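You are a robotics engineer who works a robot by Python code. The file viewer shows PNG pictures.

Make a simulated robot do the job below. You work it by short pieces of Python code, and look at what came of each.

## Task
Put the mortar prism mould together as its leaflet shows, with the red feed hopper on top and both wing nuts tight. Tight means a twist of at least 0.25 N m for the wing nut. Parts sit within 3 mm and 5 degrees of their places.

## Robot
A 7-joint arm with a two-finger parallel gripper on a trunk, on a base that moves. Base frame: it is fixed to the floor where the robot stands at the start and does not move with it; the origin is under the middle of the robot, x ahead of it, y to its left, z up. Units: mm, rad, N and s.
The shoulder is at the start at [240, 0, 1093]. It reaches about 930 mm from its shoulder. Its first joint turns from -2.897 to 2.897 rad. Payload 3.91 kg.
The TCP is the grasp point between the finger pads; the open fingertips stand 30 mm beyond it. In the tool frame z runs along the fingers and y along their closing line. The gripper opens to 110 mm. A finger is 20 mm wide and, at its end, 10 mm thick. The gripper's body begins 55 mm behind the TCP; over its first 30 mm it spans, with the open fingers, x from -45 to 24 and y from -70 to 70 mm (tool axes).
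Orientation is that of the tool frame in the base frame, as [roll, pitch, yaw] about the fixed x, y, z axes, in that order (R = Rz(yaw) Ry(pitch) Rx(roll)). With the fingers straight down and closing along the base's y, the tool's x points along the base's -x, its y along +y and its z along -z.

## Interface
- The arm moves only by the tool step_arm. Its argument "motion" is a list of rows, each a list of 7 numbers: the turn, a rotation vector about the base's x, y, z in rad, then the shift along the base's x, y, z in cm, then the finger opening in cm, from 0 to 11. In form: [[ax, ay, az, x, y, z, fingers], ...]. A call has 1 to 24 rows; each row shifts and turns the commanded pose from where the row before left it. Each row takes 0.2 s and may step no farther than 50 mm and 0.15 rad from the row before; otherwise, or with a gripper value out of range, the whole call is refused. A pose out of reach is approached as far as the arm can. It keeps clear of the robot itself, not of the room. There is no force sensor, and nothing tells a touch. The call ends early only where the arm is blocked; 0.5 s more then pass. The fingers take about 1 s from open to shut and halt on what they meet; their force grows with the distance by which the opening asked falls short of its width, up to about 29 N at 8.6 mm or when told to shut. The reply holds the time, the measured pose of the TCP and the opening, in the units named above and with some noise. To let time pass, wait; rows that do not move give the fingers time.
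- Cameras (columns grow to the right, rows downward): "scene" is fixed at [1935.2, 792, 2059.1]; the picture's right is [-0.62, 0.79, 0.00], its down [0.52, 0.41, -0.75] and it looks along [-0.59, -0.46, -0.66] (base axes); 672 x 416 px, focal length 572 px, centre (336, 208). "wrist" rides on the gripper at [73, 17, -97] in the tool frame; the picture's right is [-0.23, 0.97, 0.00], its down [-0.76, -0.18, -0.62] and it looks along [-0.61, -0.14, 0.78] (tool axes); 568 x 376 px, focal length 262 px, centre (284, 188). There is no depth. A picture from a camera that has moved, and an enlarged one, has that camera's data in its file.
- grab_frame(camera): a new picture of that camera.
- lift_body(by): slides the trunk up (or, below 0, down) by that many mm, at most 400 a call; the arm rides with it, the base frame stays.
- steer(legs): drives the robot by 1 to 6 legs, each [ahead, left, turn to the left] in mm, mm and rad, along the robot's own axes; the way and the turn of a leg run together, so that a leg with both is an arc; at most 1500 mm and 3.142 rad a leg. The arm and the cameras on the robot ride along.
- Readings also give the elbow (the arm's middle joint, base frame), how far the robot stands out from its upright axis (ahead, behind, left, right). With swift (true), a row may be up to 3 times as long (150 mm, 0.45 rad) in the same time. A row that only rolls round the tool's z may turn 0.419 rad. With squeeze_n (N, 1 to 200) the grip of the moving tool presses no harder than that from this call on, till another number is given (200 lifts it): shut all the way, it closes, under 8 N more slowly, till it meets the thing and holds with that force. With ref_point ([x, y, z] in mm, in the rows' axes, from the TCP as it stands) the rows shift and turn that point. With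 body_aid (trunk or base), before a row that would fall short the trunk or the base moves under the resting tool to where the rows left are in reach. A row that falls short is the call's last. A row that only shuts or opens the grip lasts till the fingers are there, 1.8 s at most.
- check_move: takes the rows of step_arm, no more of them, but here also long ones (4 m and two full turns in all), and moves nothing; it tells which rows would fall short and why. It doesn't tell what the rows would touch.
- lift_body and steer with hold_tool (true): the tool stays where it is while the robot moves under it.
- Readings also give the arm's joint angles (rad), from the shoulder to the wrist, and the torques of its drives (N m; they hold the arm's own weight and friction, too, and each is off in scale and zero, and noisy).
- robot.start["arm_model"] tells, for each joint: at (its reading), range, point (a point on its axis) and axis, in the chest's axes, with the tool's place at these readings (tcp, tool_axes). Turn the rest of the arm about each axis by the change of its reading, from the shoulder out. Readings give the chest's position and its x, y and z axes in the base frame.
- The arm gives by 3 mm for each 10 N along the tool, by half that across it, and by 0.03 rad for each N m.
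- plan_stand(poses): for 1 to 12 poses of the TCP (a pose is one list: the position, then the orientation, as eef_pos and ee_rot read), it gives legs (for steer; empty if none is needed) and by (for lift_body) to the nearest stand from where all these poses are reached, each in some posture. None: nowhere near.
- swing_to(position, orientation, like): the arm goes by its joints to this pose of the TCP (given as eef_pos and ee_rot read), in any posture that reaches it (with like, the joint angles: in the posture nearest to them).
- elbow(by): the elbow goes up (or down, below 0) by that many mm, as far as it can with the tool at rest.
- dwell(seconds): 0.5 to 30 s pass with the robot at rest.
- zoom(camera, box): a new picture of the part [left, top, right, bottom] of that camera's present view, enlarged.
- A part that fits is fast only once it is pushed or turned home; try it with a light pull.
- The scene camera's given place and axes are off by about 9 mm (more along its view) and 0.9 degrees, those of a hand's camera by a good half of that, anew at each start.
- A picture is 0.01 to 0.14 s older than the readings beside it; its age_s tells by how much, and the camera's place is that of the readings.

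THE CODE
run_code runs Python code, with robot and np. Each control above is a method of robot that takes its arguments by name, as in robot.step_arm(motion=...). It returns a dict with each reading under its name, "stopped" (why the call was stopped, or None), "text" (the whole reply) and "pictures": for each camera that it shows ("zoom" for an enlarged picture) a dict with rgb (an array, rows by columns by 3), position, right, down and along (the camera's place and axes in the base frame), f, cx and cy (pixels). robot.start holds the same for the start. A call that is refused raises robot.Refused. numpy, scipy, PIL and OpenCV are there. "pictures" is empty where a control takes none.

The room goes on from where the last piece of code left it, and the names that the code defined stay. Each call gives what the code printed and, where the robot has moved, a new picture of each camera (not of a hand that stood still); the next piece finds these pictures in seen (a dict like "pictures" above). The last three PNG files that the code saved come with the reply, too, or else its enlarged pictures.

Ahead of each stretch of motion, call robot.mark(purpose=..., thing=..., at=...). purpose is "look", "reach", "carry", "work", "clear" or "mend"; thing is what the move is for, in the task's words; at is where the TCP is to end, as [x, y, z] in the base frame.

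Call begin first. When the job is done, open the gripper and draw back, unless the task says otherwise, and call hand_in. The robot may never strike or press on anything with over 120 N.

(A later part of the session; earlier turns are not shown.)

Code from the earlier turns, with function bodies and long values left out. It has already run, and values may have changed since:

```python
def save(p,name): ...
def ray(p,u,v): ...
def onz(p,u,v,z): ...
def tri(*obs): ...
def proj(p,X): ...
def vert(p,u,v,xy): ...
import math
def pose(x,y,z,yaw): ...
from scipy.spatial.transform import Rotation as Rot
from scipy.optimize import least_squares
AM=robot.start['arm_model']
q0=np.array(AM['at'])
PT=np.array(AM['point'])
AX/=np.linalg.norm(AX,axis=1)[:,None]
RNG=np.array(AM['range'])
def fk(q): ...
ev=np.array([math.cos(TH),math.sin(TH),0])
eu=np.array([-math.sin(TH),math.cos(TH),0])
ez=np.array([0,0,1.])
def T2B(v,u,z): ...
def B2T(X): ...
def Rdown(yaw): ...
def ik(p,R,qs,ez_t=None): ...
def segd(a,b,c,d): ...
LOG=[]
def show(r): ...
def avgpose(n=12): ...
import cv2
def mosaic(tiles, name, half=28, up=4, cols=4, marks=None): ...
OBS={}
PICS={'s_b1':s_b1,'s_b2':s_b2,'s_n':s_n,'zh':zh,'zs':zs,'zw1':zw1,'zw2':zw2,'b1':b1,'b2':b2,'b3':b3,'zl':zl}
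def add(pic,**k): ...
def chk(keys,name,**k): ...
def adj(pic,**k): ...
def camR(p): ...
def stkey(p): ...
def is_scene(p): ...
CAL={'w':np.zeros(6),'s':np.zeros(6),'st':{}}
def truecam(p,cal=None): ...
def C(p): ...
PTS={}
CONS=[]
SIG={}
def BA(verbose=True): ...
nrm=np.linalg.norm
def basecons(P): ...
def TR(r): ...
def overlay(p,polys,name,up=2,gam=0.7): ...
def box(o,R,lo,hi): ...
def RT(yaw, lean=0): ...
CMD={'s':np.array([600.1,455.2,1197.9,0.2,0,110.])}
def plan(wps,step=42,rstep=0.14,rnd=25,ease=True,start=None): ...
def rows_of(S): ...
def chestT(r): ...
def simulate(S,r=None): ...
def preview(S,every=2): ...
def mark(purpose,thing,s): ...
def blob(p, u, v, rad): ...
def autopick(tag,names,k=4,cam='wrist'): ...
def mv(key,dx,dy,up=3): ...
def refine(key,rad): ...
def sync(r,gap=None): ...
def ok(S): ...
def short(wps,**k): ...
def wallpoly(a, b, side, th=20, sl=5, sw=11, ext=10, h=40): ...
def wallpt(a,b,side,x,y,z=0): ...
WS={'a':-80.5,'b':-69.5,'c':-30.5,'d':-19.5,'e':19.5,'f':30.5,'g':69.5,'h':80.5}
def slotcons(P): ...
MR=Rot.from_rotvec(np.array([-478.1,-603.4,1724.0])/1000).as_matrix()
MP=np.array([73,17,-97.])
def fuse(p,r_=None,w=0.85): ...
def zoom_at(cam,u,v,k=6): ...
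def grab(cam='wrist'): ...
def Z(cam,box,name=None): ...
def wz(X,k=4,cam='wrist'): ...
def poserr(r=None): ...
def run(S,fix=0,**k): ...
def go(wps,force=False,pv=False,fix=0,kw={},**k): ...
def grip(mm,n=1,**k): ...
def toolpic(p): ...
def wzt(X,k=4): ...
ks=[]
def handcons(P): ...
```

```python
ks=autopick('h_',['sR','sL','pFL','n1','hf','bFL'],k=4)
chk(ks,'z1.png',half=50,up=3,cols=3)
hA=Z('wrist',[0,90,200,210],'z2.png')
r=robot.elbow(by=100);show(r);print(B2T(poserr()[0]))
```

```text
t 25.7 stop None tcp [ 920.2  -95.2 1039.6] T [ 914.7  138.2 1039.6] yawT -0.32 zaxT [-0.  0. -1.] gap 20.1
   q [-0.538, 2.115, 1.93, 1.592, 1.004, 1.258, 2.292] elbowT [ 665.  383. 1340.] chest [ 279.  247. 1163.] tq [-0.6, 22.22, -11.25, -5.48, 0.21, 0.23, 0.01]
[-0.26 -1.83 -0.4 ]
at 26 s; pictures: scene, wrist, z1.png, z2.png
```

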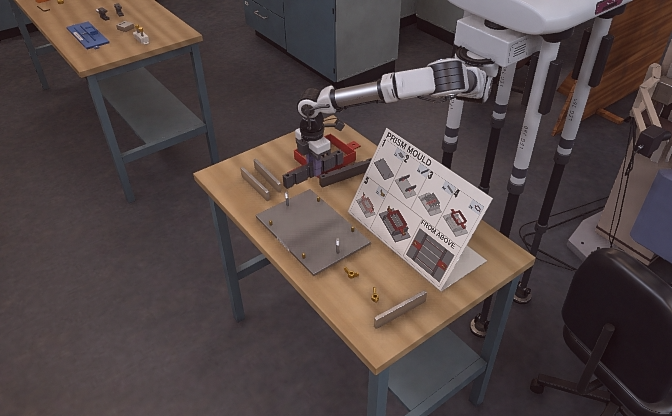

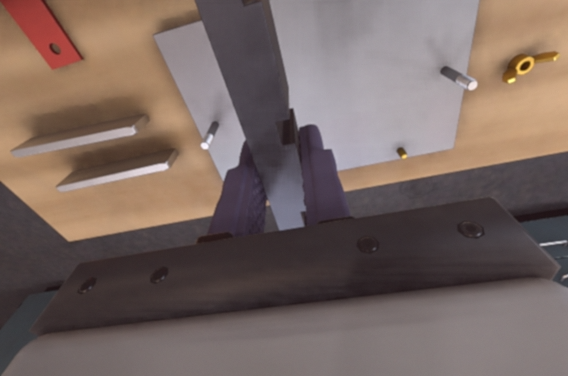

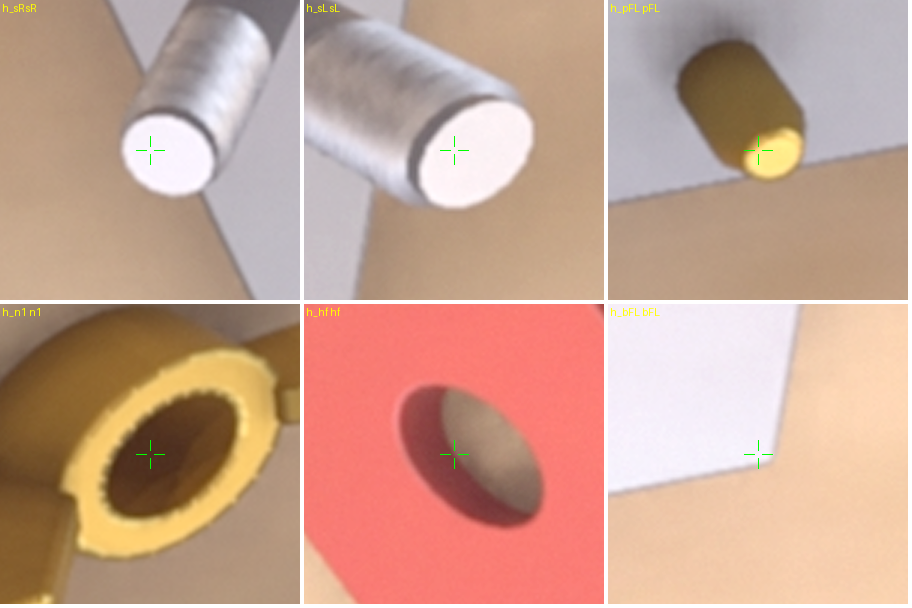

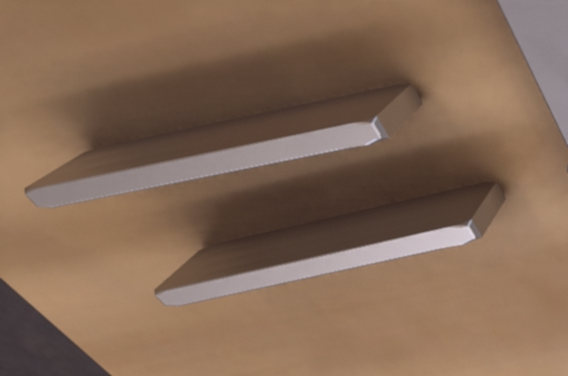

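```python
for n,d in dict(sR=(18,5),sL=(21,4),pFL=(14,4),n1=(21,0),hf=(17,2),bFL=(15,9)).items(): mv(('h_'+n,n),*d)
def track(tag,src,names,k=4,win=45):
    # repeat picks of an earlier, similar view by template matching
    out=[]
    for n in names:
        p=wz(PTS[n],k);q=PICS[src+n];u,v=OBS[(src+n,n)];iu,iv=int(u),int(v)
        g=lambda x:np.asarray(x['rgb']).astype('float32')
        w=min(win,iu,iv,568-iu,376-iv);T=g(q)[iv-w:iv+w,iu-w:iu+w]
        m=cv2.matchTemplate(g(p),T,cv2.TM_CCOEFF_NORMED);y,x=np.unravel_index(m.argmax(),m.shape)
        sub=lambda a,b,c:(a-c)/(2*(a-2*b+c))
        PICS[tag+n]=p;OBS[(tag+n,n)]=(x+sub(*m[y,x-1:x+2])+w+u-iu,y+sub(*m[y-1:y+2,x])+w+v-iv);out.append((tag+n,n));print(n,m.max())
    return out
ks=track('i_','h_',['sR','sL','pFL','n1','hf'],win=25)
s=BA()
for k,v in CAL['st'].items(): print(np.array(k),v[:3],v[3:]*1000)
print(nrm(PTS['pFR']-PTS['pNR']),nrm(PTS['pNL']-PTS['pNR']),nrm(PTS['sL']-PTS['sR']))
print([PTS['T2'+k] for k in 'bcde'])
```

```text
sR 0.99063617
sL 0.9953656
pFL 0.99515635
n1 0.99538374
hf 0.99198574
cost 30.4 n 78
wrist [ 1.57  0.94 -0.63] [ 5.47 -9.65  3.41] sd [0.39 1.79 2.23] [1.13 1.06 1.09]
scene [5.91 3.88 5.34] [-2.47 -6.37 11.67]
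LTL [ 668.13  595.66 1081.86] sd [4.29 2.61 3.53]
LTR [ 665.19  177.19 1081.86] sd [1.12 2.74 3.5 ]
T2b [66.21 22.22 -0.48] sd [0.59 0.26 3.  ]
T2c [28.47 12.45 -0.44] sd [0.63 0.24 2.92]
T2d [17.84  9.66 -0.43] sd [0.64 0.24 2.9 ]
T2e [-19.92  -0.12  -0.39] sd [0.62 0.21 2.88]
bFL [1064.84  331.87  830.98] sd [0.71 0.69 2.87]
bFR [1063.23   13.08  830.9 ] sd [0.74 0.74 2.88]
bNL [852.38 333.06 830.94] sd [0.64 0.62 2.87]
bNR [850.53  14.2  830.95] sd [0.57 0.59 2.88]
foot [626.48 595.94 818.92] sd [0.56 0.57 2.9 ]
footR [624.63 175.72 818.93] sd [0.71 0.79 2.91]
hFL [784.31 -26.79 855.69] sd [1.05 0.98 2.93]
hFR [ 787.2  -173.88  855.68] sd [0.86 0.94 2.92]
hNL [617.24 -28.85 855.72] sd [0.78 0.79 2.92]
hNR [ 619.81 -176.77  855.69] sd [0.86 0.95 2.92]
hf [ 836.86 -100.17  821.81] sd [0.67 0.79 2.93]
hn [ 567.12 -103.93  821.8 ] sd [0.67 0.78 2.93]
n1 [975.9  394.37 828.57] sd [0.57 0.61 2.86]
n2 [977.45 501.09 828.57] sd [0.67 0.66 2.86]
pFL [1049.95  262.61  848.1 ] sd [0.6  0.61 2.86]
pFR [1049.     82.29  848.14] sd [0.63 0.62 2.86]
pNL [866.22 263.59 848.07] sd [0.47 0.47 2.86]
pNR [865.29  83.25 848.11] sd [0.5  0.49 2.86]
sL [958.28 307.82 886.19] sd [0.53 0.53 2.85]
sR [956.88  38.03 886.16] sd [0.57 0.56 2.85]
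tNL [501.67 674.25 814.71] sd [0.86 1.03 3.08]
w1f [792.96  12.23 856.07] sd [0.62 0.63 2.86]
w1n [611.55  41.27 856.06] sd [0.53 0.54 2.86]
w2Sc [574.45 481.66 856.06] sd [0.42 0.41 2.87]
w2Sd [574.5  492.56 856.02] sd [0.43 0.42 2.87]
w2Se [574.7  531.65 856.06] sd [0.45 0.44 2.86]
w2Sf [574.79 542.63 856.05] sd [0.46 0.45 2.86]
w2l [580.11 603.97 856.06] sd [0.5  0.49 2.86]
w2r [579.02 420.27 856.05] sd [0.39 0.37 2.86]
[ 73.  17. -97.] [0.   0.52 0.  ] [-0.17 -0.   -0.16]
[ 390.8  225.3 1222.9] [ 0.05 -0.21  0.2 ] [-0.5  -0.19 -0.26]
[ 625.9  256.  1126.7] [ 0.55 -0.3   0.17] [-0.11 -0.57 -0.46]
[ 628.4  325.2 1294.9] [-0.32  0.32  0.07] [0.42 0.44 0.48]
[652.2 283.8 991.3] [-0.44  0.29  0.04] [ 0.01  0.14 -0.31]
[ 717.8   85.  1257.8] [ 0.46  0.21 -0.74] [1.24 0.22 0.91]
[ 854.6  -60.4 1136.7] [-0.33 -0.63  0.33] [-0.75  0.03 -0.33]
[ 854.8  -60.7 1137. ] [ 0.1   0.2  -0.24] [ 0.13  0.15 -0.21]
183.7110654723325 180.33661837816712 269.79541983012314
[array([69.67,  4.94, -0.48]), array([30.68,  4.93, -0.44]), array([19.69,  4.89, -0.43]), array([-19.32,   4.87,  -0.39])]
at 26 s; pictures: 173_zoom.png, 175_zoom.png, 177_zoom.png
```

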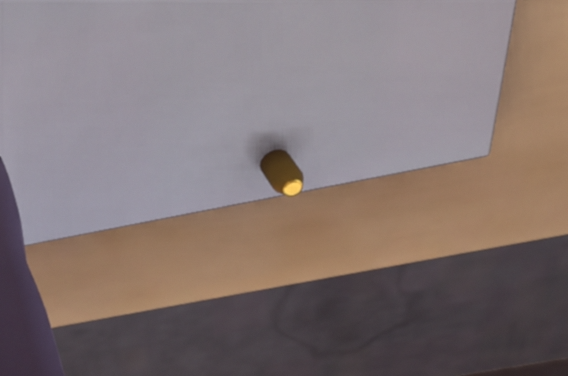

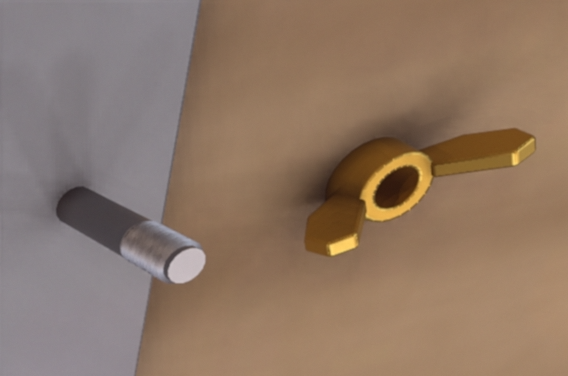

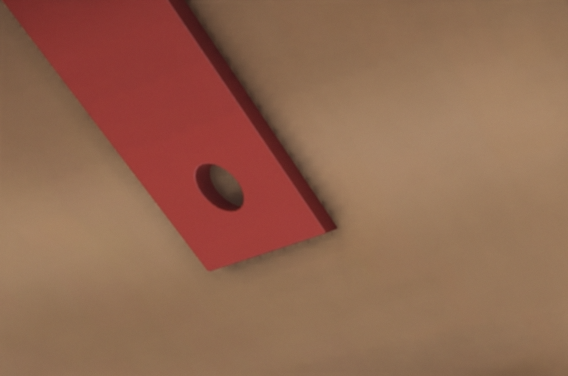

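```python
def run(S,fix=0,fixr=0,**k):
    rows=np.array(rows_of(S));r=None
    if fix or fixr:
        ep,er=poserr();n=max(1,min(len(rows)//2,4))
        rows[:n,:3]-=fixr*er/n;rows[:n,3:6]-=fix*ep/10/n
    rows=rows.tolist()
    for i in range(0,len(rows),24):
        r=robot.step_arm(motion=rows[i:i+24],**k);CMD['s']=S[min(i+24,len(rows))].copy();show(r)
        if r['stopped'] or 'out of reach' in r['text']: print('STOPPED',r['text']);break
    ep,er=poserr(r);print('   err',B2T(ep).round(1),'rot err mrad',(B2T(er)*1000).round(1),'rows',len(rows))
    return r
def go(wps,force=False,pv=False,fix=0,fixr=0,kw={},**k):
    S=plan(wps,**k);t=ok(S)
    if pv: preview(S)
    if 'every row' not in t and not force: print('NOT RUN:',t);return None
    return run(S,fix=fix,fixr=fixr,**kw)
r=go([(957.3,82.9,945,-0.27),(957.3,82.9,894)],fix=1,fixr=.5,step=35,rnd=15)
def held_wall(r=None,off=(0.2,-0.1,-0.4)):
    P_,R_=TR(r or LOG[-1]);return [P_+R_@(np.array(off)+[x,0,0]) for x in (92,-92)]
a,b=held_wall()
an=np.linspace(0,2*np.pi,25)
def circ(c,rad): return np.array([c+rad*(ev*np.cos(t)+eu*np.sin(t)) for t in an])
pins=[circ(PTS[k],3) for k in('pNR','pFR','pNL','pFL')]+[circ(PTS[k],4) for k in('sL','sR')]
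p=zoom_at('scene',296,200);overlay(p,wallpoly(a,b,1)+pins,'z1.png',gam=.6)
```

```text
t 27.6 stop None tcp [ 948.1 -155.9  892.8] T [956.9  86.4 892.8] yawT -0.32 zaxT [-0.  0. -1.] gap 20.1
   q [-0.349, 1.733, 1.955, 1.358, 1.319, 1.241, 2.217] elbowT [ 724.  342. 1209.] chest [ 279.  247. 1164.] tq [-0.92, 26.94, -12.16, -1.93, 0.03, 0.2, 0.06]
   err [-0.4  3.5 -1.2] rot err mrad [ 3.6  2.  -0.9] rows 7
at 28 s; pictures: scene, wrist, z1.png
```

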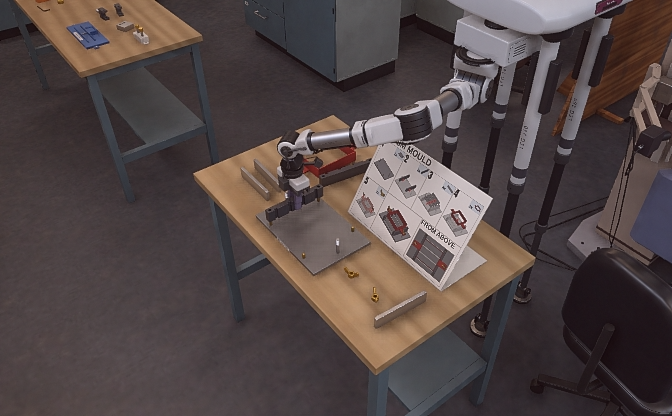

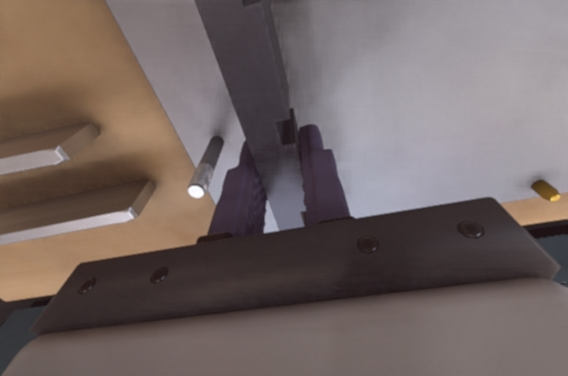

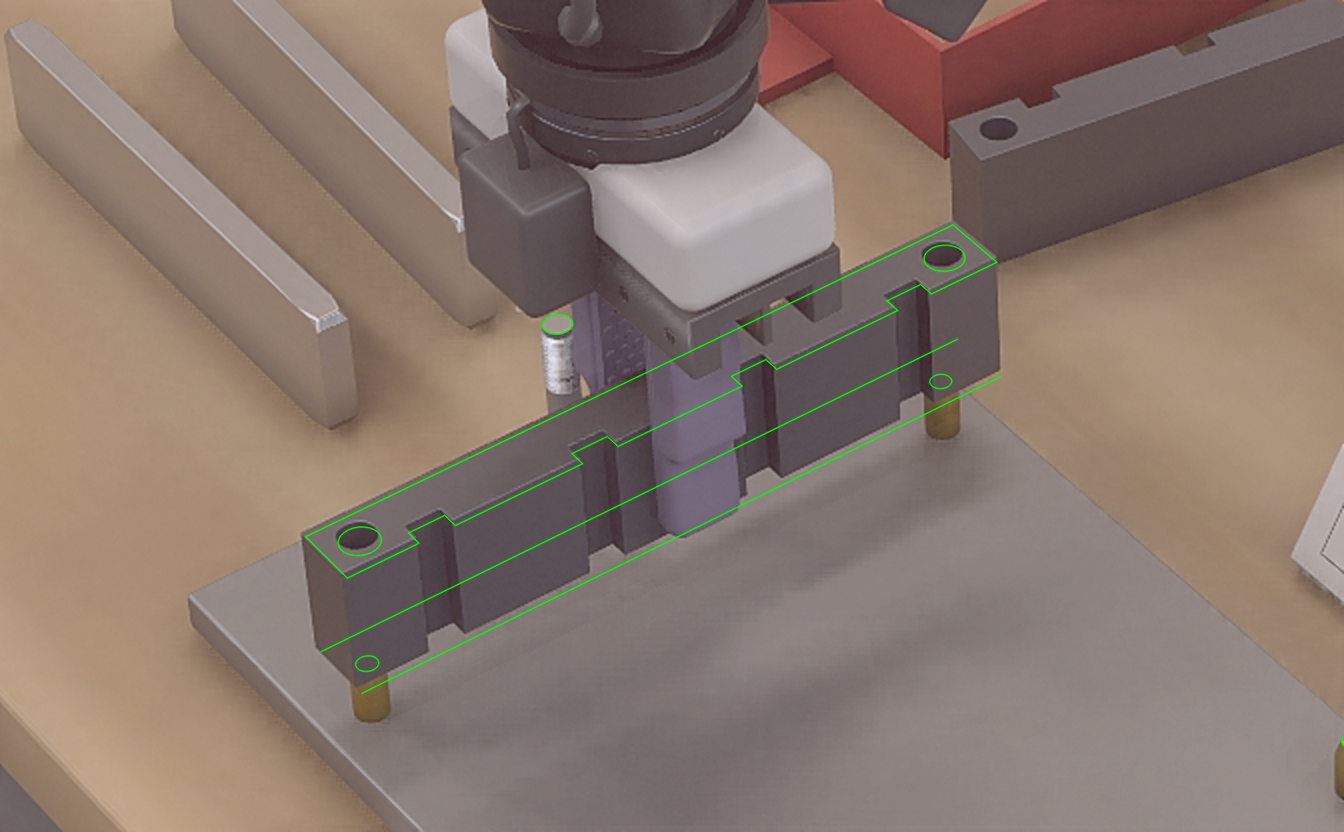

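```python
ks=autopick('j_',['sR','pFL'],k=4)
chk(ks,'z1.png',half=50,up=3,cols=3)
def bright(key,rad):
    p=dict(PICS[key[0]]);p['rgb']=255-np.asarray(p['rgb']).astype('float32')
    uv,ax=blob(p,*OBS[key],rad);print(key,np.array(uv)-OBS[key],np.array(ax));OBS[key]=uv
bright(ks[0],26)
chk(ks,'z2.png',half=50,up=3,cols=3)
```

```text
('j_sR', 'sR') [11.7  -5.05] [45.92 64.12]
at 28 s; pictures: z1.png, z2.png
```

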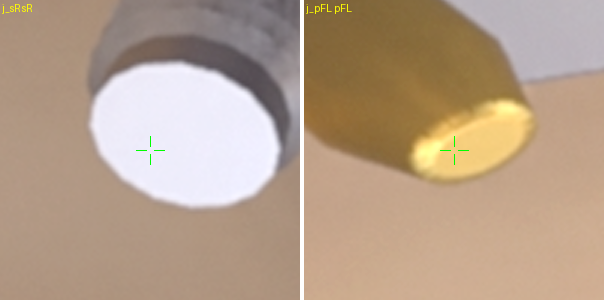

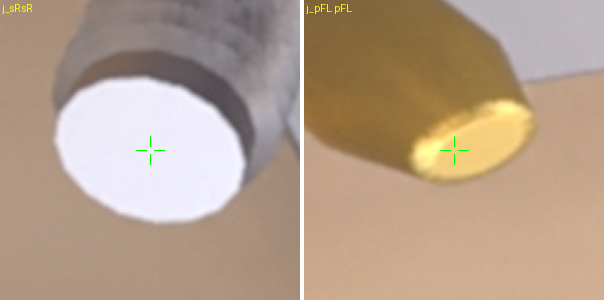

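```python
mv(('j_pFL','pFL'),19,-8);SIG[('j_pFL','pFL')]=1.2
import inspect
STS=np.array([.8,.8,.8,.001,.001,.001])
def BA(verbose=True,names_show=None):
    names=sorted({n for (_,n) in OBS})
    for n in names:
        if n not in PTS:
            ob=[(C(PICS[a]),*uv) for (a,b),uv in OBS.items() if b==n]
            PTS[n]=tri(*ob)[0] if len({stkey(o[0]) for o in ob})>1 else onz(*ob[0],850)
    sts=sorted({stkey(PICS[a]) for (a,_) in OBS if not is_scene(PICS[a]) and PICS[a]['position'][2]>0})
    x0=np.concatenate([CAL['w'],CAL['s']]+[CAL['st'].get(s,np.zeros(6)) for s in sts]+[PTS[n] for n in names])
    P0=np.array([PTS[n] for n in names]);keys=list(OBS)
    cid={};cams=[]
    for a,_ in keys:
        k=stkey(PICS[a])
        if k not in cid: cid[k]=len(cams);cams.append((k,np.array(PICS[a]['position'],float),camR(PICS[a]),is_scene(PICS[a])))
    ci=np.array([cid[stkey(PICS[a])] for a,_ in keys]);ni=np.array([names.index(n) for _,n in keys])
    K=np.array([[PICS[a]['cx'],PICS[a]['cy'],PICS[a]['f']] for a,_ in keys]);UV=np.array([OBS[k] for k in keys]);SG=np.array([SIG.get(k,SIG.get(k[1],0.5)) for k in keys])
    O0=np.array([c[1] for c in cams]);R0=np.array([c[2] for c in cams]);sc=np.array([c[3] for c in cams]);si=np.array([sts.index(c[0]) if c[0] in sts else -1 for c in cams]);ns=len(sts)
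    def un(x):
        cal={'w':x[:6],'s':x[6:12],'st':{s:x[12+6*i:18+6*i] for i,s in enumerate(sts)}}
        k=12+6*ns;return cal,{n:x[k+3*i:k+3*i+3] for i,n in enumerate(names)}
    def f(x):
        D=np.where(sc[:,None],x[6:12],x[:6]);E=np.vstack([x[12:12+6*ns].reshape(-1,6),np.zeros(6)])[si];X=x[12+6*ns:].reshape(-1,3)
        O=O0+np.einsum('cij,cj->ci',R0,D[:,:3])+E[:,:3];R=Rot.from_rotvec(E[:,3:]).as_matrix()@R0@Rot.from_rotvec(D[:,3:]).as_matrix()
        d=np.einsum('ki,kij->kj',X[ni]-O[ci],R[ci]);e=(K[:,:2]+K[:,2:]*d[:,:2]/d[:,2:]-UV)/SG[:,None]
        P=dict(zip(names,X))
        return np.concatenate([e.ravel(),x[:6]/[3,3,3,.006,.006,.006],x[6:12]/[6,6,10,.01,.01,.01],(x[12:12+6*ns].reshape(-1,6)/STS).ravel(),((X-P0)/300).ravel()]+[np.atleast_1d(c(P)) for c in CONS])
    s=least_squares(f,x0,x_scale='jac',loss='soft_l1',f_scale=2)
    cal,P=un(s.x);CAL.update(cal);PTS.update(P)
    sd=np.sqrt(np.diag(np.linalg.inv(s.jac.T@s.jac)));cs,Ps=un(sd)
    if verbose:
        print('cost',round(s.cost,1),'n',len(keys));print('wrist',cal['w'][:3],cal['w'][3:]*1000,'sd',cs['w'][:3],cs['w'][3:]*1000);print('scene',cal['s'][:3],cal['s'][3:]*1000)
        for i,k in enumerate(keys):
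            if np.hypot(*s.fun[2*i:2*i+2])>2.5: print('  res',k,s.fun[2*i:2*i+2])
        for n in (names_show or names): print(n,B2T(P[n]) if n[0]!='T' else P[n],'sd',Ps[n])
    return s
KEY=['pNR','pFR','pNL','pFL','sR','sL','w1n','w1f','hn','hf','n1','n2','bNL']
s=BA(names_show=KEY+['T2b','T2e'])
for k,v in CAL['st'].items(): print(np.array(k),B2T(v[:3]),B2T(v[3:])*1000)
def truetcp(p):
    o,R=truecam(p);d=CAL['w'];Rc=R@Rot.from_rotvec(d[3:]).as_matrix().T;o=o-Rc@d[:3];Rt=Rc@MR.T;return o-Rt@MP,Rt
P_,R_=truetcp(PICS['j_sR']);print('tcp',B2T(P_))
b_,e_=PTS['T2b'],PTS['T2e'];ex=(b_-e_)/nrm(b_-e_);cen=e_+19.5*ex-[0,5,0]
for sg,n in((1,'pNR'),(-1,'pFR')): print(n,B2T(P_+R_@(cen+sg*92*ex+[0,0,40])-PTS[n]))
```

```text
cost 24.0 n 80
wrist [ 2.1   1.14 -0.6 ] [ 5.71 -8.83  2.24] sd [0.3  1.84 2.26] [1.24 1.24 1.23]
scene [7.36 5.05 4.74] [-2.14 -6.95 10.3 ]
pNR [865.6   84.21 848.03] sd [0.72 0.58 2.9 ]
pFR [1049.29   83.5   848.05] sd [0.88 0.71 2.9 ]
pNL [866.27 264.47 847.99] sd [0.7  0.51 2.9 ]
pFL [1049.98  263.75  848.  ] sd [0.87 0.65 2.9 ]
sR [957.24  39.09 886.03] sd [0.81 0.66 2.89]
sL [958.27 308.86 886.07] sd [0.78 0.57 2.89]
w1n [611.91  41.85 856.22] sd [0.68 0.68 2.91]
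w1f [793.36  13.15 856.23] sd [0.79 0.74 2.91]
hn [ 567.69 -103.4   821.97] sd [0.83 0.97 2.97]
hf [837.42 -99.07 821.97] sd [0.87 0.96 2.97]
n1 [975.74 395.43 828.48] sd [0.83 0.64 2.91]
n2 [977.15 502.17 828.49] sd [0.92 0.71 2.91]
bNL [852.29 333.92 830.85] sd [0.82 0.64 2.92]
T2b [69.39  4.9  -0.62] sd [0.62 0.25 3.  ]
T2e [-19.59   4.9   -0.46] sd [0.65 0.21 2.87]
[ 390.8  225.3 1222.9] [ 0.08 -0.55  0.36] [-0.42 -0.12 -0.24]
[ 625.9  256.  1126.7] [0.91 0.01 0.31] [ 0.2  -0.32 -0.47]
[ 628.4  325.2 1294.9] [-0.94  0.24  0.09] [0.16 0.48 0.63]
[652.2 283.8 991.3] [-0.42  0.39  0.17] [-0.1  -0.08 -0.63]
[ 717.8   85.  1257.8] [ 0.74  0.53 -1.22] [0.94 0.41 0.8 ]
[ 854.6  -60.4 1136.7] [-0.21 -0.45  0.15] [-0.36 -0.23 -0.26]
[ 854.8  -60.7 1137. ] [ 0.05  0.61 -0.44] [ 0.16  0.23 -0.25]
[ 882.1 -121.3  990.2] [-0.03 -0.93  0.42] [-0.36  0.07  0.12]
tcp [957.03  85.36 893.38]
pNR [-0.56  1.67  6.22]
pFR [-0.26  1.41  5.46]
at 28 s; pictures: none, as the robot has not moved
```

```python
mark('work','end wall',(957,84,870))
r=go([(957.7,81.4,890),(957.7,81.4,880)],step=5,rnd=0,ease=False)
if abs(poserr()[0][2])<2.5:
    r=go([(957.7,81.4,870)],step=5,rnd=0,ease=False)
p=zoom_at('scene',296,200)
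def seat(a,b): return PTS[a]+23*ez,PTS[b]+23*ez
overlay(p,wallpoly(*seat('pNR','pFR'),1),'z1.png',gam=.6)
```

```text
t 28.6 stop None tcp [ 948.5 -158.3  879.6] T [957.9  84.2 879.6] yawT -0.26 zaxT [-0.  0. -1.] gap 20.1
   q [-0.339, 1.71, 1.969, 1.347, 1.333, 1.222, 2.211] elbowT [ 726.  338. 1199.] chest [ 279.  246. 1164.] tq [-0.96, 26.39, -11.03, -1.93, 0.2, 0.53, 0.07]
   err [ 0.2  2.8 -0.4] rot err mrad [2.6 3.  0.1] rows 3
t 29.5 stop None tcp [ 946.7 -160.6  871.5] T [956.8  81.5 871.5] yawT -0.26 zaxT [-0.  0. -1.] gap 20.1
   q [-0.332, 1.696, 1.977, 1.337, 1.344, 1.213, 2.213] elbowT [ 727.  335. 1197.] chest [ 278.  246. 1165.] tq [-0.68, 24.84, -11.07, -2.87, 0.31, 0.06, 0.22]
   err [-0.9  0.1  1.5] rot err mrad [3.6 1.  0.1] rows 3
at 30 s; pictures: scene, wrist, z1.png
```

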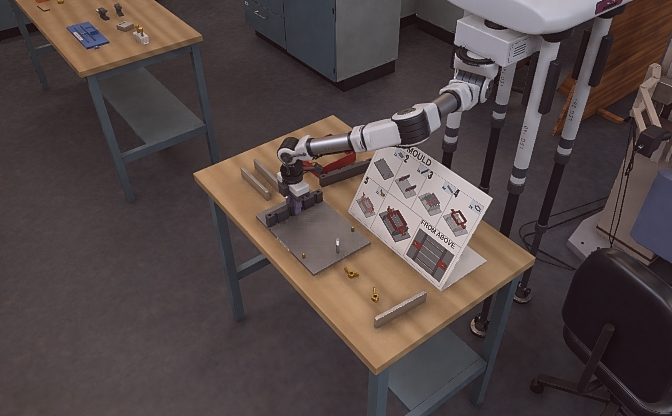

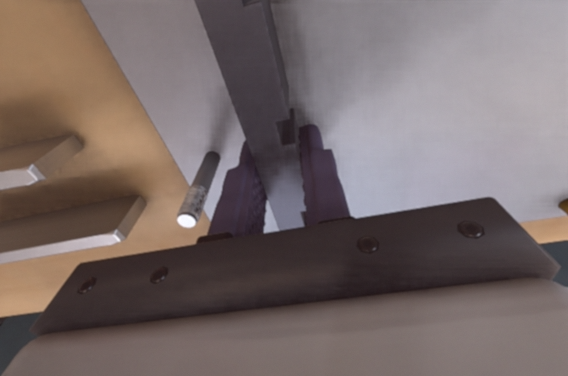

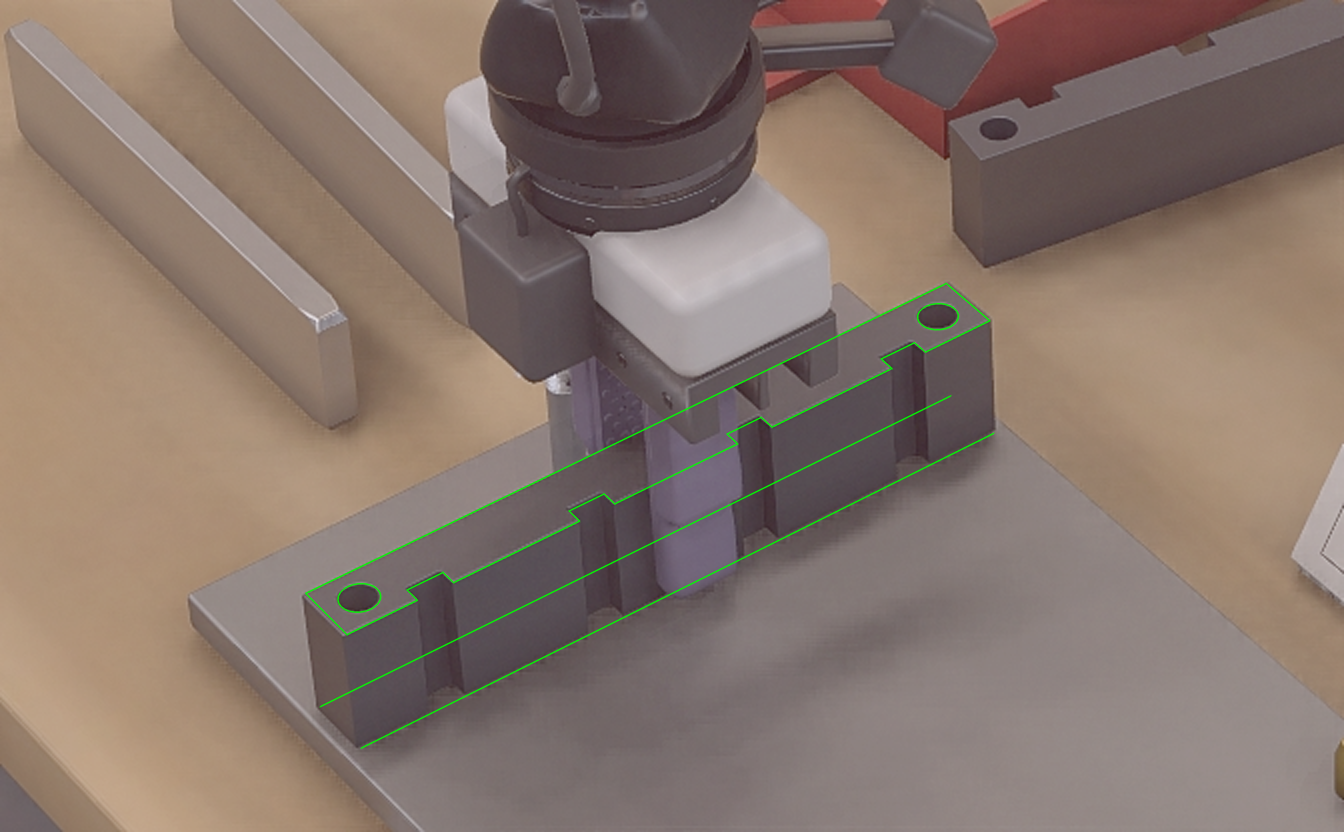

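```python
def fkJ(q):
    R=np.eye(3);t=np.zeros(3);pts=[];axs=[]
    for i in range(7):
        pts.append(R@PT[i]+t);axs.append(R@AX[i])
        k=AX[i];th=q[i]-q0[i];K=np.array([[0,-k[2],k[1]],[k[2],0,-k[0]],[-k[1],k[0],0]]);Ri=np.eye(3)+math.sin(th)*K+(1-math.cos(th))*K@K
        t=t+R@(PT[i]-Ri@PT[i]);R=R@Ri
    p=R@np.array(AM['tcp'])+t;pts=np.array(pts);axs=np.array(axs)
    return p,R@np.array(AM['tool_axes']).T,pts,np.vstack([np.cross(axs,p-pts).T,200*axs.T])
MID=RNG.mean(1);HALF=(RNG[:,1]-RNG[:,0])/2
def simq(S,q,o,Rc,gradf,sub=4,settle=0):
    out=[];S=np.vstack([S]+[S[-1:]]*settle)
    for a,b in zip(S[:-1],S[1:]):
        for f in np.arange(1,sub+1)/sub:
            s=a+(b-a)*f;p=Rc.T@(T2B(*s[:3])-o);R=Rc.T@RT(s[3],s[4])
            for it in range(2):
                t,Rm,_,J=fkJ(q);e=np.r_[p-t,200*Rot.from_matrix(R@Rm.T).as_rotvec()];Ji=J.T@np.linalg.inv(J@J.T+1*np.eye(6))
                q=q+Ji@e
                if it==0: q=q-(np.eye(7)-Ji@J)@gradf(q)/sub
        out.append((s,q.copy()))
    return out
o_,Rc_=np.array([330.3,169.8,1164.5]),Rot.from_rotvec([0,0,-0.2484]).as_matrix()
cases=[((579.6,511.6,981,89.55,0,0),[(585,480,1080,90),(600,440,1160,82),(740,300,1160,42)],{},[-2.053,1.229,1.36,2.377,1.663,1.963,1.316],[-1.293,1.913,1.175,2.108,1.072,1.716,1.494]),
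((739.6,299.8,1159.8,42,0,0),[(870,175,1135,10),(915,140,1040,0)],{},[-1.337,2.019,1.222,2.108,1.014,1.618,1.55],[-0.602,1.772,1.564,1.59,1.37,1.578,2.162]),
((915,140,1040,0,0,0),[(957.3,85,945,-0.27),(957.3,85,894)],dict(step=35,rnd=15),[-0.538,2.115,1.93,1.592,1.004,1.258,2.292],[-0.349,1.733,1.955,1.358,1.319,1.241,2.217]),
((957.3,85,894,0,0,0),[(957.3,83,880)],dict(step=5,ease=False),[-0.349,1.733,1.955,1.358,1.319,1.241,2.217],[-0.339,1.71,1.969,1.347,1.333,1.222,2.211]),
((957.3,83,880,0,0,0),[(957.3,83,871)],dict(step=4,ease=False),[-0.339,1.71,1.969,1.347,1.333,1.222,2.211],[-0.332,1.696,1.977,1.337,1.344,1.213,2.213])]
def ev_(gf): return np.array([simq(plan(w,start=s0,**k),np.array(qa),o_,Rc_,gf,sub=2)[-1][1][1]-qb[1] for s0,w,k,qa,qb in cases])
print('minnorm',ev_(lambda q:0*q))
res=[]
for kk in (.05,.1,.2,.4,.8):
    for p_ in (1,3,5,7): res.append((('pow',p_,kk),ev_(lambda q:kk*((q-MID)/HALF)**p_)))
    for m in (.3,.4,.5,.6,.8): res.append((('mar',m,kk),ev_(lambda q:kk*(np.maximum(q-RNG[:,1]+m,0)-np.maximum(RNG[:,0]+m-q,0)))))
    for m in (.5,.6,.7,.8): res.append((('rel',m,kk),ev_(lambda q:kk*np.sign(q-MID)*np.maximum(abs(q-MID)/HALF-m,0)/(1-m))))
for k,e in sorted(res,key=lambda x:nrm(x[1]))[:8]: print(k,(e*100).round(1))
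```

```text
minnorm [-0.26  0.04  0.1  -0.   -0.  ]
('rel', 0.8, 0.4) [ 0.5 -0.5  1.  -0.1 -0.1]
('rel', 0.8, 0.8) [ 0.1  0.2 -3.2 -0.1 -0.1]
('mar', 0.5, 0.4) [-1.7 -2.6  0.6 -1.  -0.7]
('mar', 0.4, 0.8) [-1.8 -2.9  0.1 -0.1 -0.1]
('pow', 7, 0.2) [-1.1 -0.8 -1.1 -2.9 -2.8]
('rel', 0.8, 0.2) [ 0.7 -0.7  4.6 -0.1 -0.1]
('mar', 0.4, 0.4) [-2.2 -2.5  4.1 -0.1 -0.1]
('rel', 0.7, 0.1) [-4.6  0.8  1.4 -2.  -1.9]
at 30 s; pictures: none, as the robot has not moved
```

```python
gf=lambda q:0.5*np.sign(q-MID)*np.maximum(abs(q-MID)/HALF-.8,0)/.2
BRD=np.array([[667+(819-667)*a,176+420*b,1082+(818-1082)*a] for a in np.linspace(0,1,22) for b in np.linspace(0,1,30)])
def dseg(a,b):
    d=b-a;t=np.clip((BRD-a)@d/(d@d),0,1);return nrm(BRD-a-t[:,None]*d,axis=1).min()
def simulate(S,q=None,base=(0,0,0)):
    q=np.array(LOG[-1]['joint angles']) if q is None else q;o=o_+T2B(*base);out=[]
    for s,q in simq(S,q,o,Rc_,gf,sub=2,settle=1):
        pts=B2T(fkJ(q)[2]@Rc_.T+o)
        out.append((s,q,pts[3],dseg(pts[1],pts[3]),dseg(pts[3],pts[5]),dseg(pts[5],s[:3])))
    return out
def preview(S,every=2,**k):
    o=simulate(S,**k)
    for i,(s,q,e,a,b,c) in enumerate(o):
        if every and (i%every==0 or i==len(o)-1): print(i,s.round(),q,'elb',e.round(),'leaf',round(a),round(b),round(c))
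    print('min clearance up/fore/hand',[round(min(x[i] for x in o)) for i in(3,4,5)],'end q',o[-1][1],'elb',o[-1][2].round())
    return o[-1][1]
print(B2T(RT(0,20)[:,2]))
for lean in (0,15,25,32):
    S=plan([(957.7,81.4,930),(800,30,960,-9,lean),(702.6,27.5,910,-9,lean),(702.6,27.5,856)]);print(lean);q=preview(S,0)
    S2=plan([(702.6,27.5,930),(850,60,940,-5),(958,200,930,0),(958,264,910),(958,264,871)],start=S[-1]);preview(S2,0,q=q)
```

```text
[-0.34  0.   -0.94]
0
min clearance up/fore/hand [116, 62, 148] end q [-0.39  1.76  1.98  2.14  1.63  1.13  1.57] elb [ 719.  353. 1217.]
min clearance up/fore/hand [104, 74, 134] end q [-0.7   1.66  1.91  1.44  1.43  1.25  2.45] elb [ 672.  456. 1186.]
15
min clearance up/fore/hand [116, 86, 148] end q [-0.35  1.74  1.99  1.98  1.29  1.17  1.84] elb [ 723.  343. 1212.]
min clearance up/fore/hand [85, 90, 134] end q [-0.57  1.61  1.91  1.16  1.26  1.5   2.62] elb [ 698.  416. 1167.]
25
min clearance up/fore/hand [102, 95, 148] end q [-0.34  1.68  1.98  1.86  1.14  1.29  1.96] elb [ 727.  339. 1189.]
min clearance up/fore/hand [75, 88, 134] end q [-0.45  1.58  1.96  0.92  1.14  1.67  2.73] elb [ 715.  376. 1155.]
32
min clearance up/fore/hand [89, 98, 148] end q [-0.32  1.63  1.97  1.77  1.05  1.38  2.03] elb [ 729.  333. 1172.]
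min clearance up/fore/hand [66, 87, 134] end q [-0.33  1.56  2.06  0.71  1.02  1.79  2.84] elb [ 727.  338. 1145.]
at 30 s; pictures: none, as the robot has not moved
```

```python
def elb(q,by):
    q=q.copy();p0,R0,pts,_=fkJ(q);z0=pts[3][2]
    for i in range(400):
        t,Rm,pts,J=fkJ(q)
        if pts[3][2]-z0>=by: break
        n=np.linalg.svd(J)[2][-1]
        if fkJ(q+1e-3*n)[2][3][2]<pts[3][2]: n=-n
        q2=q+0.01*n+np.linalg.pinv(J)@np.r_[p0-t,200*Rot.from_matrix(R0@Rm.T).as_rotvec()]
        if np.any(q2>RNG[:,1]-.02) or np.any(q2<RNG[:,0]+.02): break
        q=q2
    return q
for lean in (0,10,15,20):
    S=plan([(957.7,81.4,930),(800,30,960,-9,lean),(702.6,27.5,905,-9,lean)]);print('lean',lean);q=preview(S,0)
    S1=plan([(702.6,27.5,856)],start=S[-1],step=20);q=preview(S1,0,q=elb(q,80))
    S2=plan([(702.6,27.5,930),(850,60,940,-5),(958,200,930,0),(958,264,900)],start=S1[-1]);q=preview(S2,0,q=q)
    S3=plan([(958,264,871)],start=S2[-1],step=6);preview(S3,0,q=elb(q,80))
```

```text
lean 0
min clearance up/fore/hand [117, 91, 147] end q [-0.42  1.83  1.87  2.18  1.52  1.18  1.6 ] elb [ 710.  362. 1247.]
min clearance up/fore/hand [146, 71, 149] end q [-0.35  1.84  2.04  2.14  1.59  1.04  1.56] elb [ 718.  339. 1244.]
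min clearance up/fore/hand [122, 82, 134] end q [-0.71  1.71  1.89  1.46  1.38  1.27  2.45] elb [ 669.  457. 1205.]
min clearance up/fore/hand [134, 127, 149] end q [-0.66  1.77  2.05  1.44  1.29  1.13  2.47] elb [ 678.  442. 1220.]
lean 10
min clearance up/fore/hand [117, 102, 148] end q [-0.4   1.83  1.89  2.07  1.3   1.2   1.77] elb [ 713.  356. 1244.]
min clearance up/fore/hand [146, 87, 151] end q [-0.32  1.84  2.06  2.03  1.33  1.05  1.77] elb [ 720.  331. 1244.]
min clearance up/fore/hand [111, 96, 134] end q [-0.62  1.69  1.91  1.28  1.26  1.43  2.56] elb [ 687.  432. 1195.]
min clearance up/fore/hand [111, 115, 149] end q [-0.59  1.7   2.01  1.26  1.2   1.34  2.59] elb [ 692.  422. 1196.]
lean 15
min clearance up/fore/hand [117, 107, 148] end q [-0.39  1.81  1.9   2.01  1.21  1.23  1.84] elb [ 715.  352. 1240.]
min clearance up/fore/hand [144, 94, 152] end q [-0.31  1.83  2.07  1.98  1.21  1.07  1.87] elb [ 722.  326. 1242.]
min clearance up/fore/hand [104, 103, 134] end q [-0.58  1.67  1.91  1.18  1.2   1.52  2.61] elb [ 696.  417. 1188.]
min clearance up/fore/hand [98, 105, 149] end q [-0.55  1.66  1.99  1.16  1.17  1.45  2.63] elb [ 700.  410. 1182.]
lean 20
min clearance up/fore/hand [117, 110, 148] end q [-0.38  1.78  1.9   1.95  1.13  1.29  1.9 ] elb [ 718.  350. 1228.]
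min clearance up/fore/hand [140, 100, 153] end q [-0.29  1.82  2.08  1.92  1.1   1.11  1.96] elb [ 724.  321. 1237.]
min clearance up/fore/hand [96, 105, 134] end q [-0.52  1.65  1.92  1.07  1.16  1.61  2.66] elb [ 705.  400. 1180.]
min clearance up/fore/hand [86, 96, 149] end q [-0.5   1.62  1.97  1.05  1.16  1.56  2.68] elb [ 708.  395. 1169.]
at 30 s; pictures: none, as the robot has not moved
```

```python
mark('clear','end wall',(957,82,930))
r=grip(31)
a,b=PTS['w1n'],PTS['w1f'];c1=B2T((a+b)/2);d=B2T(b-a);y1=math.degrees(math.atan2(d[1],d[0]));print(c1,y1)
OFF=np.array([-0.3,2.0,-0.3])
dirv=d/nrm(d);g1=c1+3*dirv
mark('reach','second end wall',(*g1[:2],856))
r=go([(957.7,81.4,935,-0.27,0,31),(790,25,950,y1,12,46),(g1[0]-OFF[0],g1[1]-OFF[1],925,y1,12,46),(g1[0]-OFF[0],g1[1]-OFF[1],905)],pv=True,rnd=18)
```

```text
t 30.5 stop None tcp [ 946.9 -160.7  871.6] T [957.   81.4 871.6] yawT -0.26 zaxT [-0.  0. -1.] gap 31.1
   q [-0.332, 1.695, 1.977, 1.333, 1.344, 1.213, 2.217] elbowT [ 728.  334. 1195.] chest [ 277.  247. 1165.] tq [-0.48, 20.67, -7.84, -0.8, 0.13, 0.16, 0.03]
[702.63  27.5  856.23] -8.98818140517287
0 [958.  81. 891.  -0.   0.  31.] [-0.34  1.72  1.96  1.34  1.32  1.24  2.21] elb [ 726.  336. 1206.] leaf 116 137 183
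2 [918.  68. 938.  -2.   3.  35.] [-0.37  1.81  1.9   1.48  1.25  1.31  2.17] elb [ 718.  346. 1237.] leaf 141 163 182
4 [847.  44. 945.  -6.   8.  41.] [-0.38  1.83  1.86  1.66  1.2   1.33  2.09] elb [ 714.  349. 1248.] leaf 150 166 158
6 [774.  26. 945.  -9.  12.  46.] [-0.39  1.84  1.84  1.83  1.17  1.33  1.98] elb [ 713.  349. 1252.] leaf 153 151 152
8 [712.  25. 919.  -9.  12.  46.] [-0.4   1.83  1.87  2.02  1.23  1.24  1.82] elb [ 713.  354. 1248.] leaf 150 116 153
10 [706.  25. 905.  -9.  12.  46.] [-0.39  1.82  1.9   2.03  1.26  1.22  1.8 ] elb [ 715.  352. 1241.] leaf 145 106 153
min clearance up/fore/hand [116, 106, 151] end q [-0.39  1.82  1.9   2.03  1.26  1.22  1.8 ] elb [ 715.  352. 1241.]
t 33.7 stop None tcp [ 689.1 -150.1  905. ] T [704.7  27.2 905. ] yawT -9.09 zaxT [-0.2   0.03 -0.98] gap 46.1
   q [-0.384, 1.848, 1.916, 2.037, 1.246, 1.189, 1.812] elbowT [ 714.  348. 1252.] chest [ 277.  245. 1165.] tq [-0.46, 14.94, -7.93, -0.41, -0.15, 0.23, 0.05]
   err [-1.2  2.1  0. ] rot err mrad [ 0.7 -5.6 -2. ] rows 10
at 34 s; pictures: scene, wrist
```

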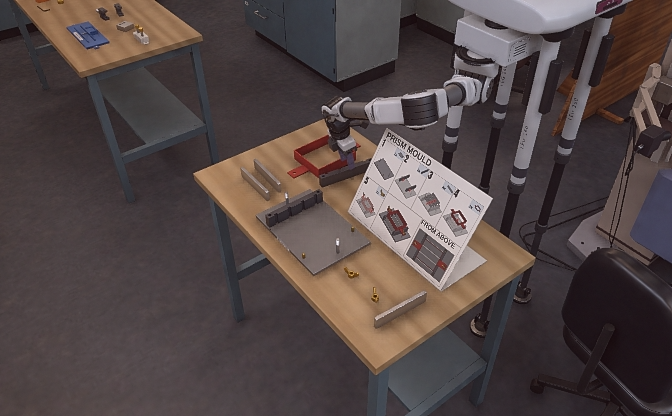

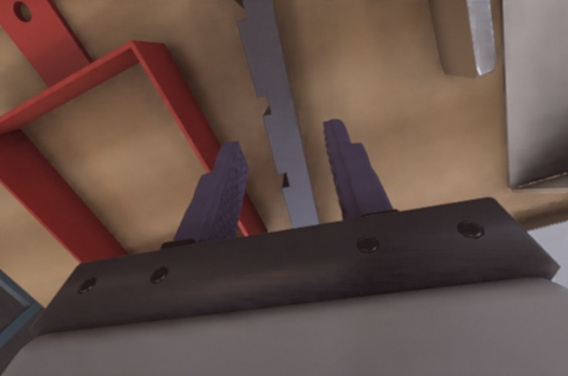

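```python
for k in 'bcdef': PTS['w1S'+k]=wallpt(PTS['w1n'],PTS['w1f'],-1,WS[k],5)
ks=autopick('k_',['w1Sb','w1Sc','w1Sd','w1Se','w1Sf','hn','hNL'],k=3)
chk(ks,'z1.png',half=40,up=3,cols=4)
kP=Z('wrist',[400,0,568,111],'z2.png');kW=grab()
sc=robot.zoom(camera='scene',box=[310,70,460,190])['pictures']['zoom'];overlay(sc,[],'z3.png')
```

```text
at 34 s; pictures: z1.png, z2.png, z3.png
```

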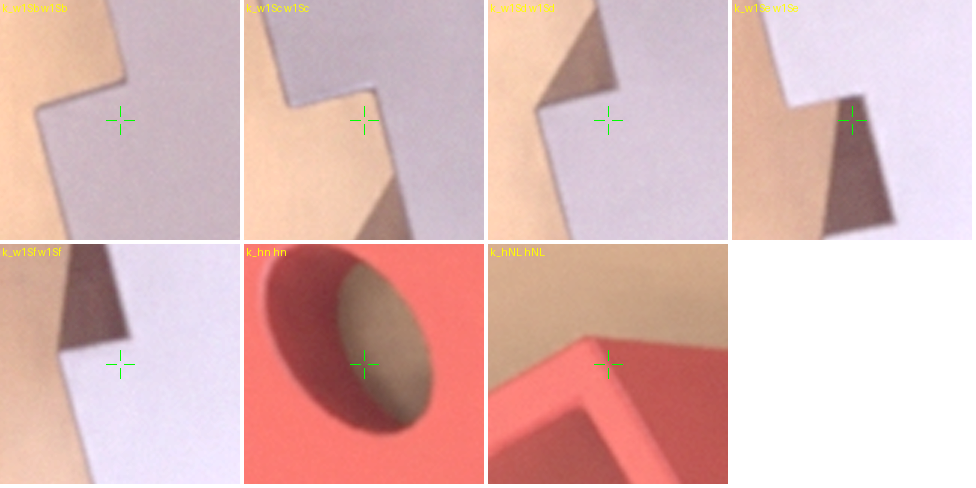

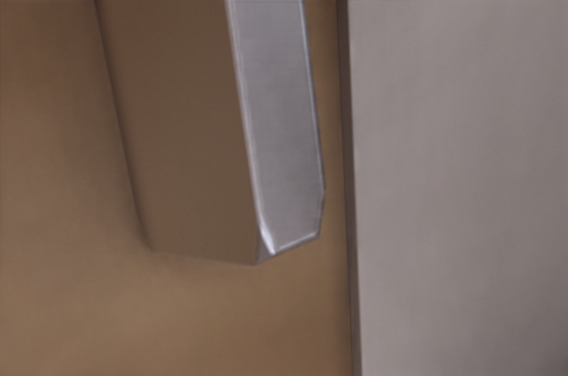

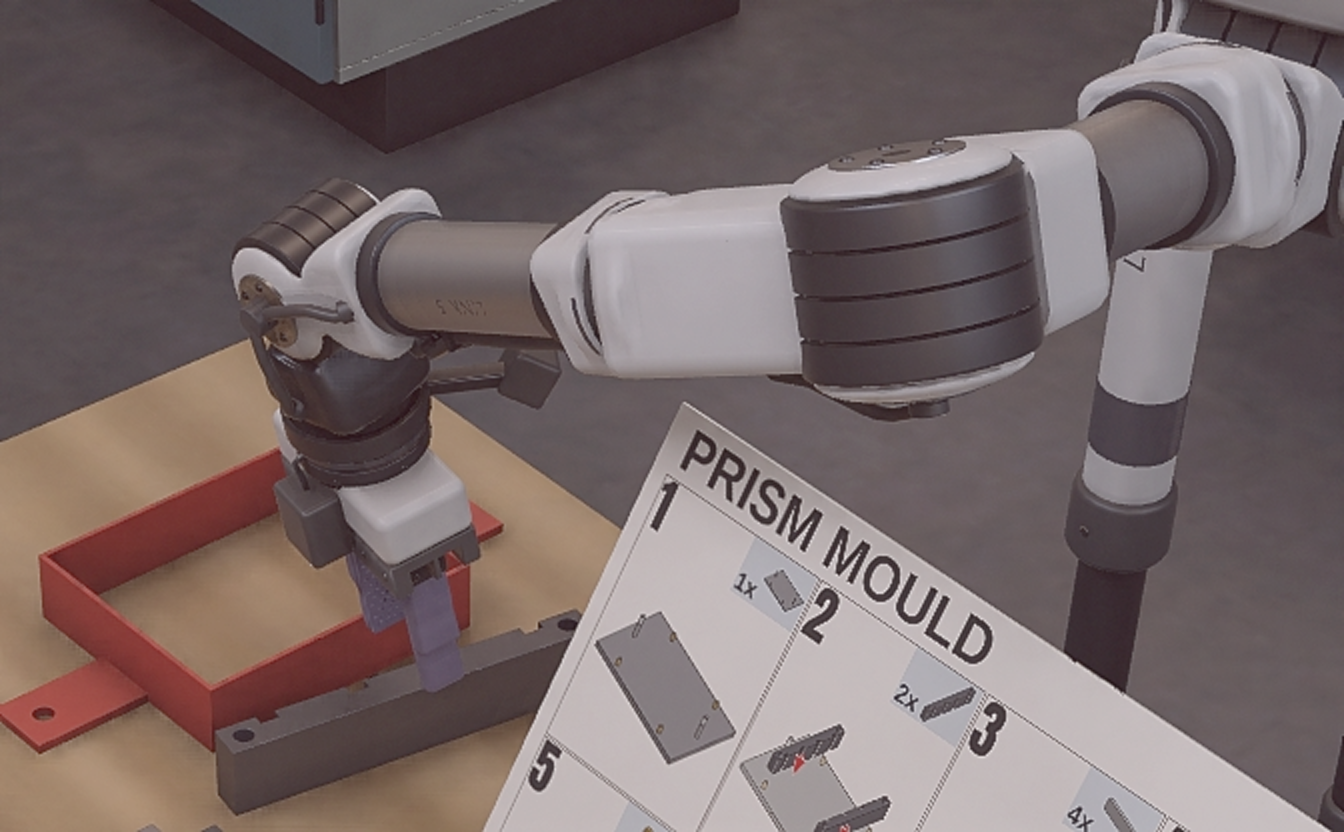

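```python
for n,d in dict(w1Sb=(8,-39),w1Sc=(11,-31),w1Sd=(11,-31),w1Se=(12,-26),w1Sf=(11,-26),hn=(-15,-25),hNL=(-15,-27)).items(): mv(('k_'+n,n),*d)
for k in 'bcdef': SIG['w1S'+k]=1.0
def slotcons1(P): return np.concatenate([(P['w1S'+k]-wallpt(P['w1n'],P['w1f'],-1,WS[k],5))/.15 for k in 'bcdef'])
CONS[:]=[basecons,slotcons,handcons,slotcons1]
s=BA(names_show=KEY+['T2b','T2e'])
for k,v in CAL['st'].items(): print(np.array(k),B2T(v[:3]),B2T(v[3:])*1000)
P_,R_=truetcp(PICS['k_hn']);print('tcp',B2T(P_),'cmd',CMD['s'],'off',B2T(P_)-CMD['s'][:3])
a,b=PTS['w1n'],PTS['w1f'];c1=B2T((a+b)/2);d=B2T(b-a);y1=math.degrees(math.atan2(d[1],d[0]));print(c1,y1)
```

```text
cost 30.5 n 87
wrist [ 2.12  2.76 -2.2 ] [ 5.87 -8.6   2.76] sd [0.29 1.7  2.14] [1.22 1.18 1.2 ]
scene [7.11 4.31 3.13] [-1.73 -6.75 10.2 ]
pNR [865.63  84.45 850.16] sd [0.7  0.53 2.7 ]
pFR [1049.35   83.69  850.17] sd [0.86 0.65 2.7 ]
pNL [866.36 264.74 850.13] sd [0.68 0.48 2.7 ]
pFL [1050.09  263.98  850.13] sd [0.85 0.62 2.7 ]
sR [957.28  39.29 888.16] sd [0.79 0.6  2.69]
sL [958.38 309.12 888.19] sd [0.76 0.54 2.69]
w1n [611.85  42.31 858.46] sd [0.63 0.59 2.7 ]
w1f [793.35  13.79 858.47] sd [0.73 0.63 2.7 ]
hn [ 567.66 -103.6   824.19] sd [0.77 0.84 2.74]
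hf [837.45 -98.73 824.19] sd [0.83 0.86 2.74]
n1 [975.86 395.74 830.64] sd [0.81 0.62 2.7 ]
n2 [977.29 502.47 830.65] sd [0.89 0.69 2.71]
bNL [852.38 334.18 832.98] sd [0.81 0.62 2.72]
T2b [69.13  4.9  -2.86] sd [0.61 0.25 2.83]
T2e [-19.86   4.9   -2.71] sd [0.65 0.21 2.68]
[ 390.8  225.3 1222.9] [-0.15 -0.39  0.6 ] [-0.72  0.   -0.22]
[ 625.9  256.  1126.7] [1.07 0.04 0.35] [ 0.22 -0.36 -0.45]
[ 628.4  325.2 1294.9] [-1.08  0.36  0.11] [0.13 0.55 0.8 ]
[ 648.4 -114.2 1014.9] [ 0.75 -0.81 -0.07] [ 0.33 -0.62 -0.87]
[652.2 283.8 991.3] [-0.31  0.41  0.18] [-0.1  -0.1  -0.64]
[ 717.8   85.  1257.8] [ 0.67  0.58 -1.14] [0.87 0.35 0.84]
[ 854.6  -60.4 1136.7] [-0.41 -0.32  0.08] [-0.42 -0.12 -0.08]
[ 854.8  -60.7 1137. ] [-0.14  0.75 -0.51] [ 0.1   0.34 -0.07]
[ 882.1 -121.3  990.2] [-0.22 -0.75  0.28] [-0.39  0.16  0.24]
tcp [705.72  26.18 905.08] cmd [705.9   25.03 905.    -8.99  12.    46.  ] off [-0.17  1.15  0.08]
[702.6   28.05 858.46] -8.930162547306084
at 34 s; pictures: none, as the robot has not moved
```

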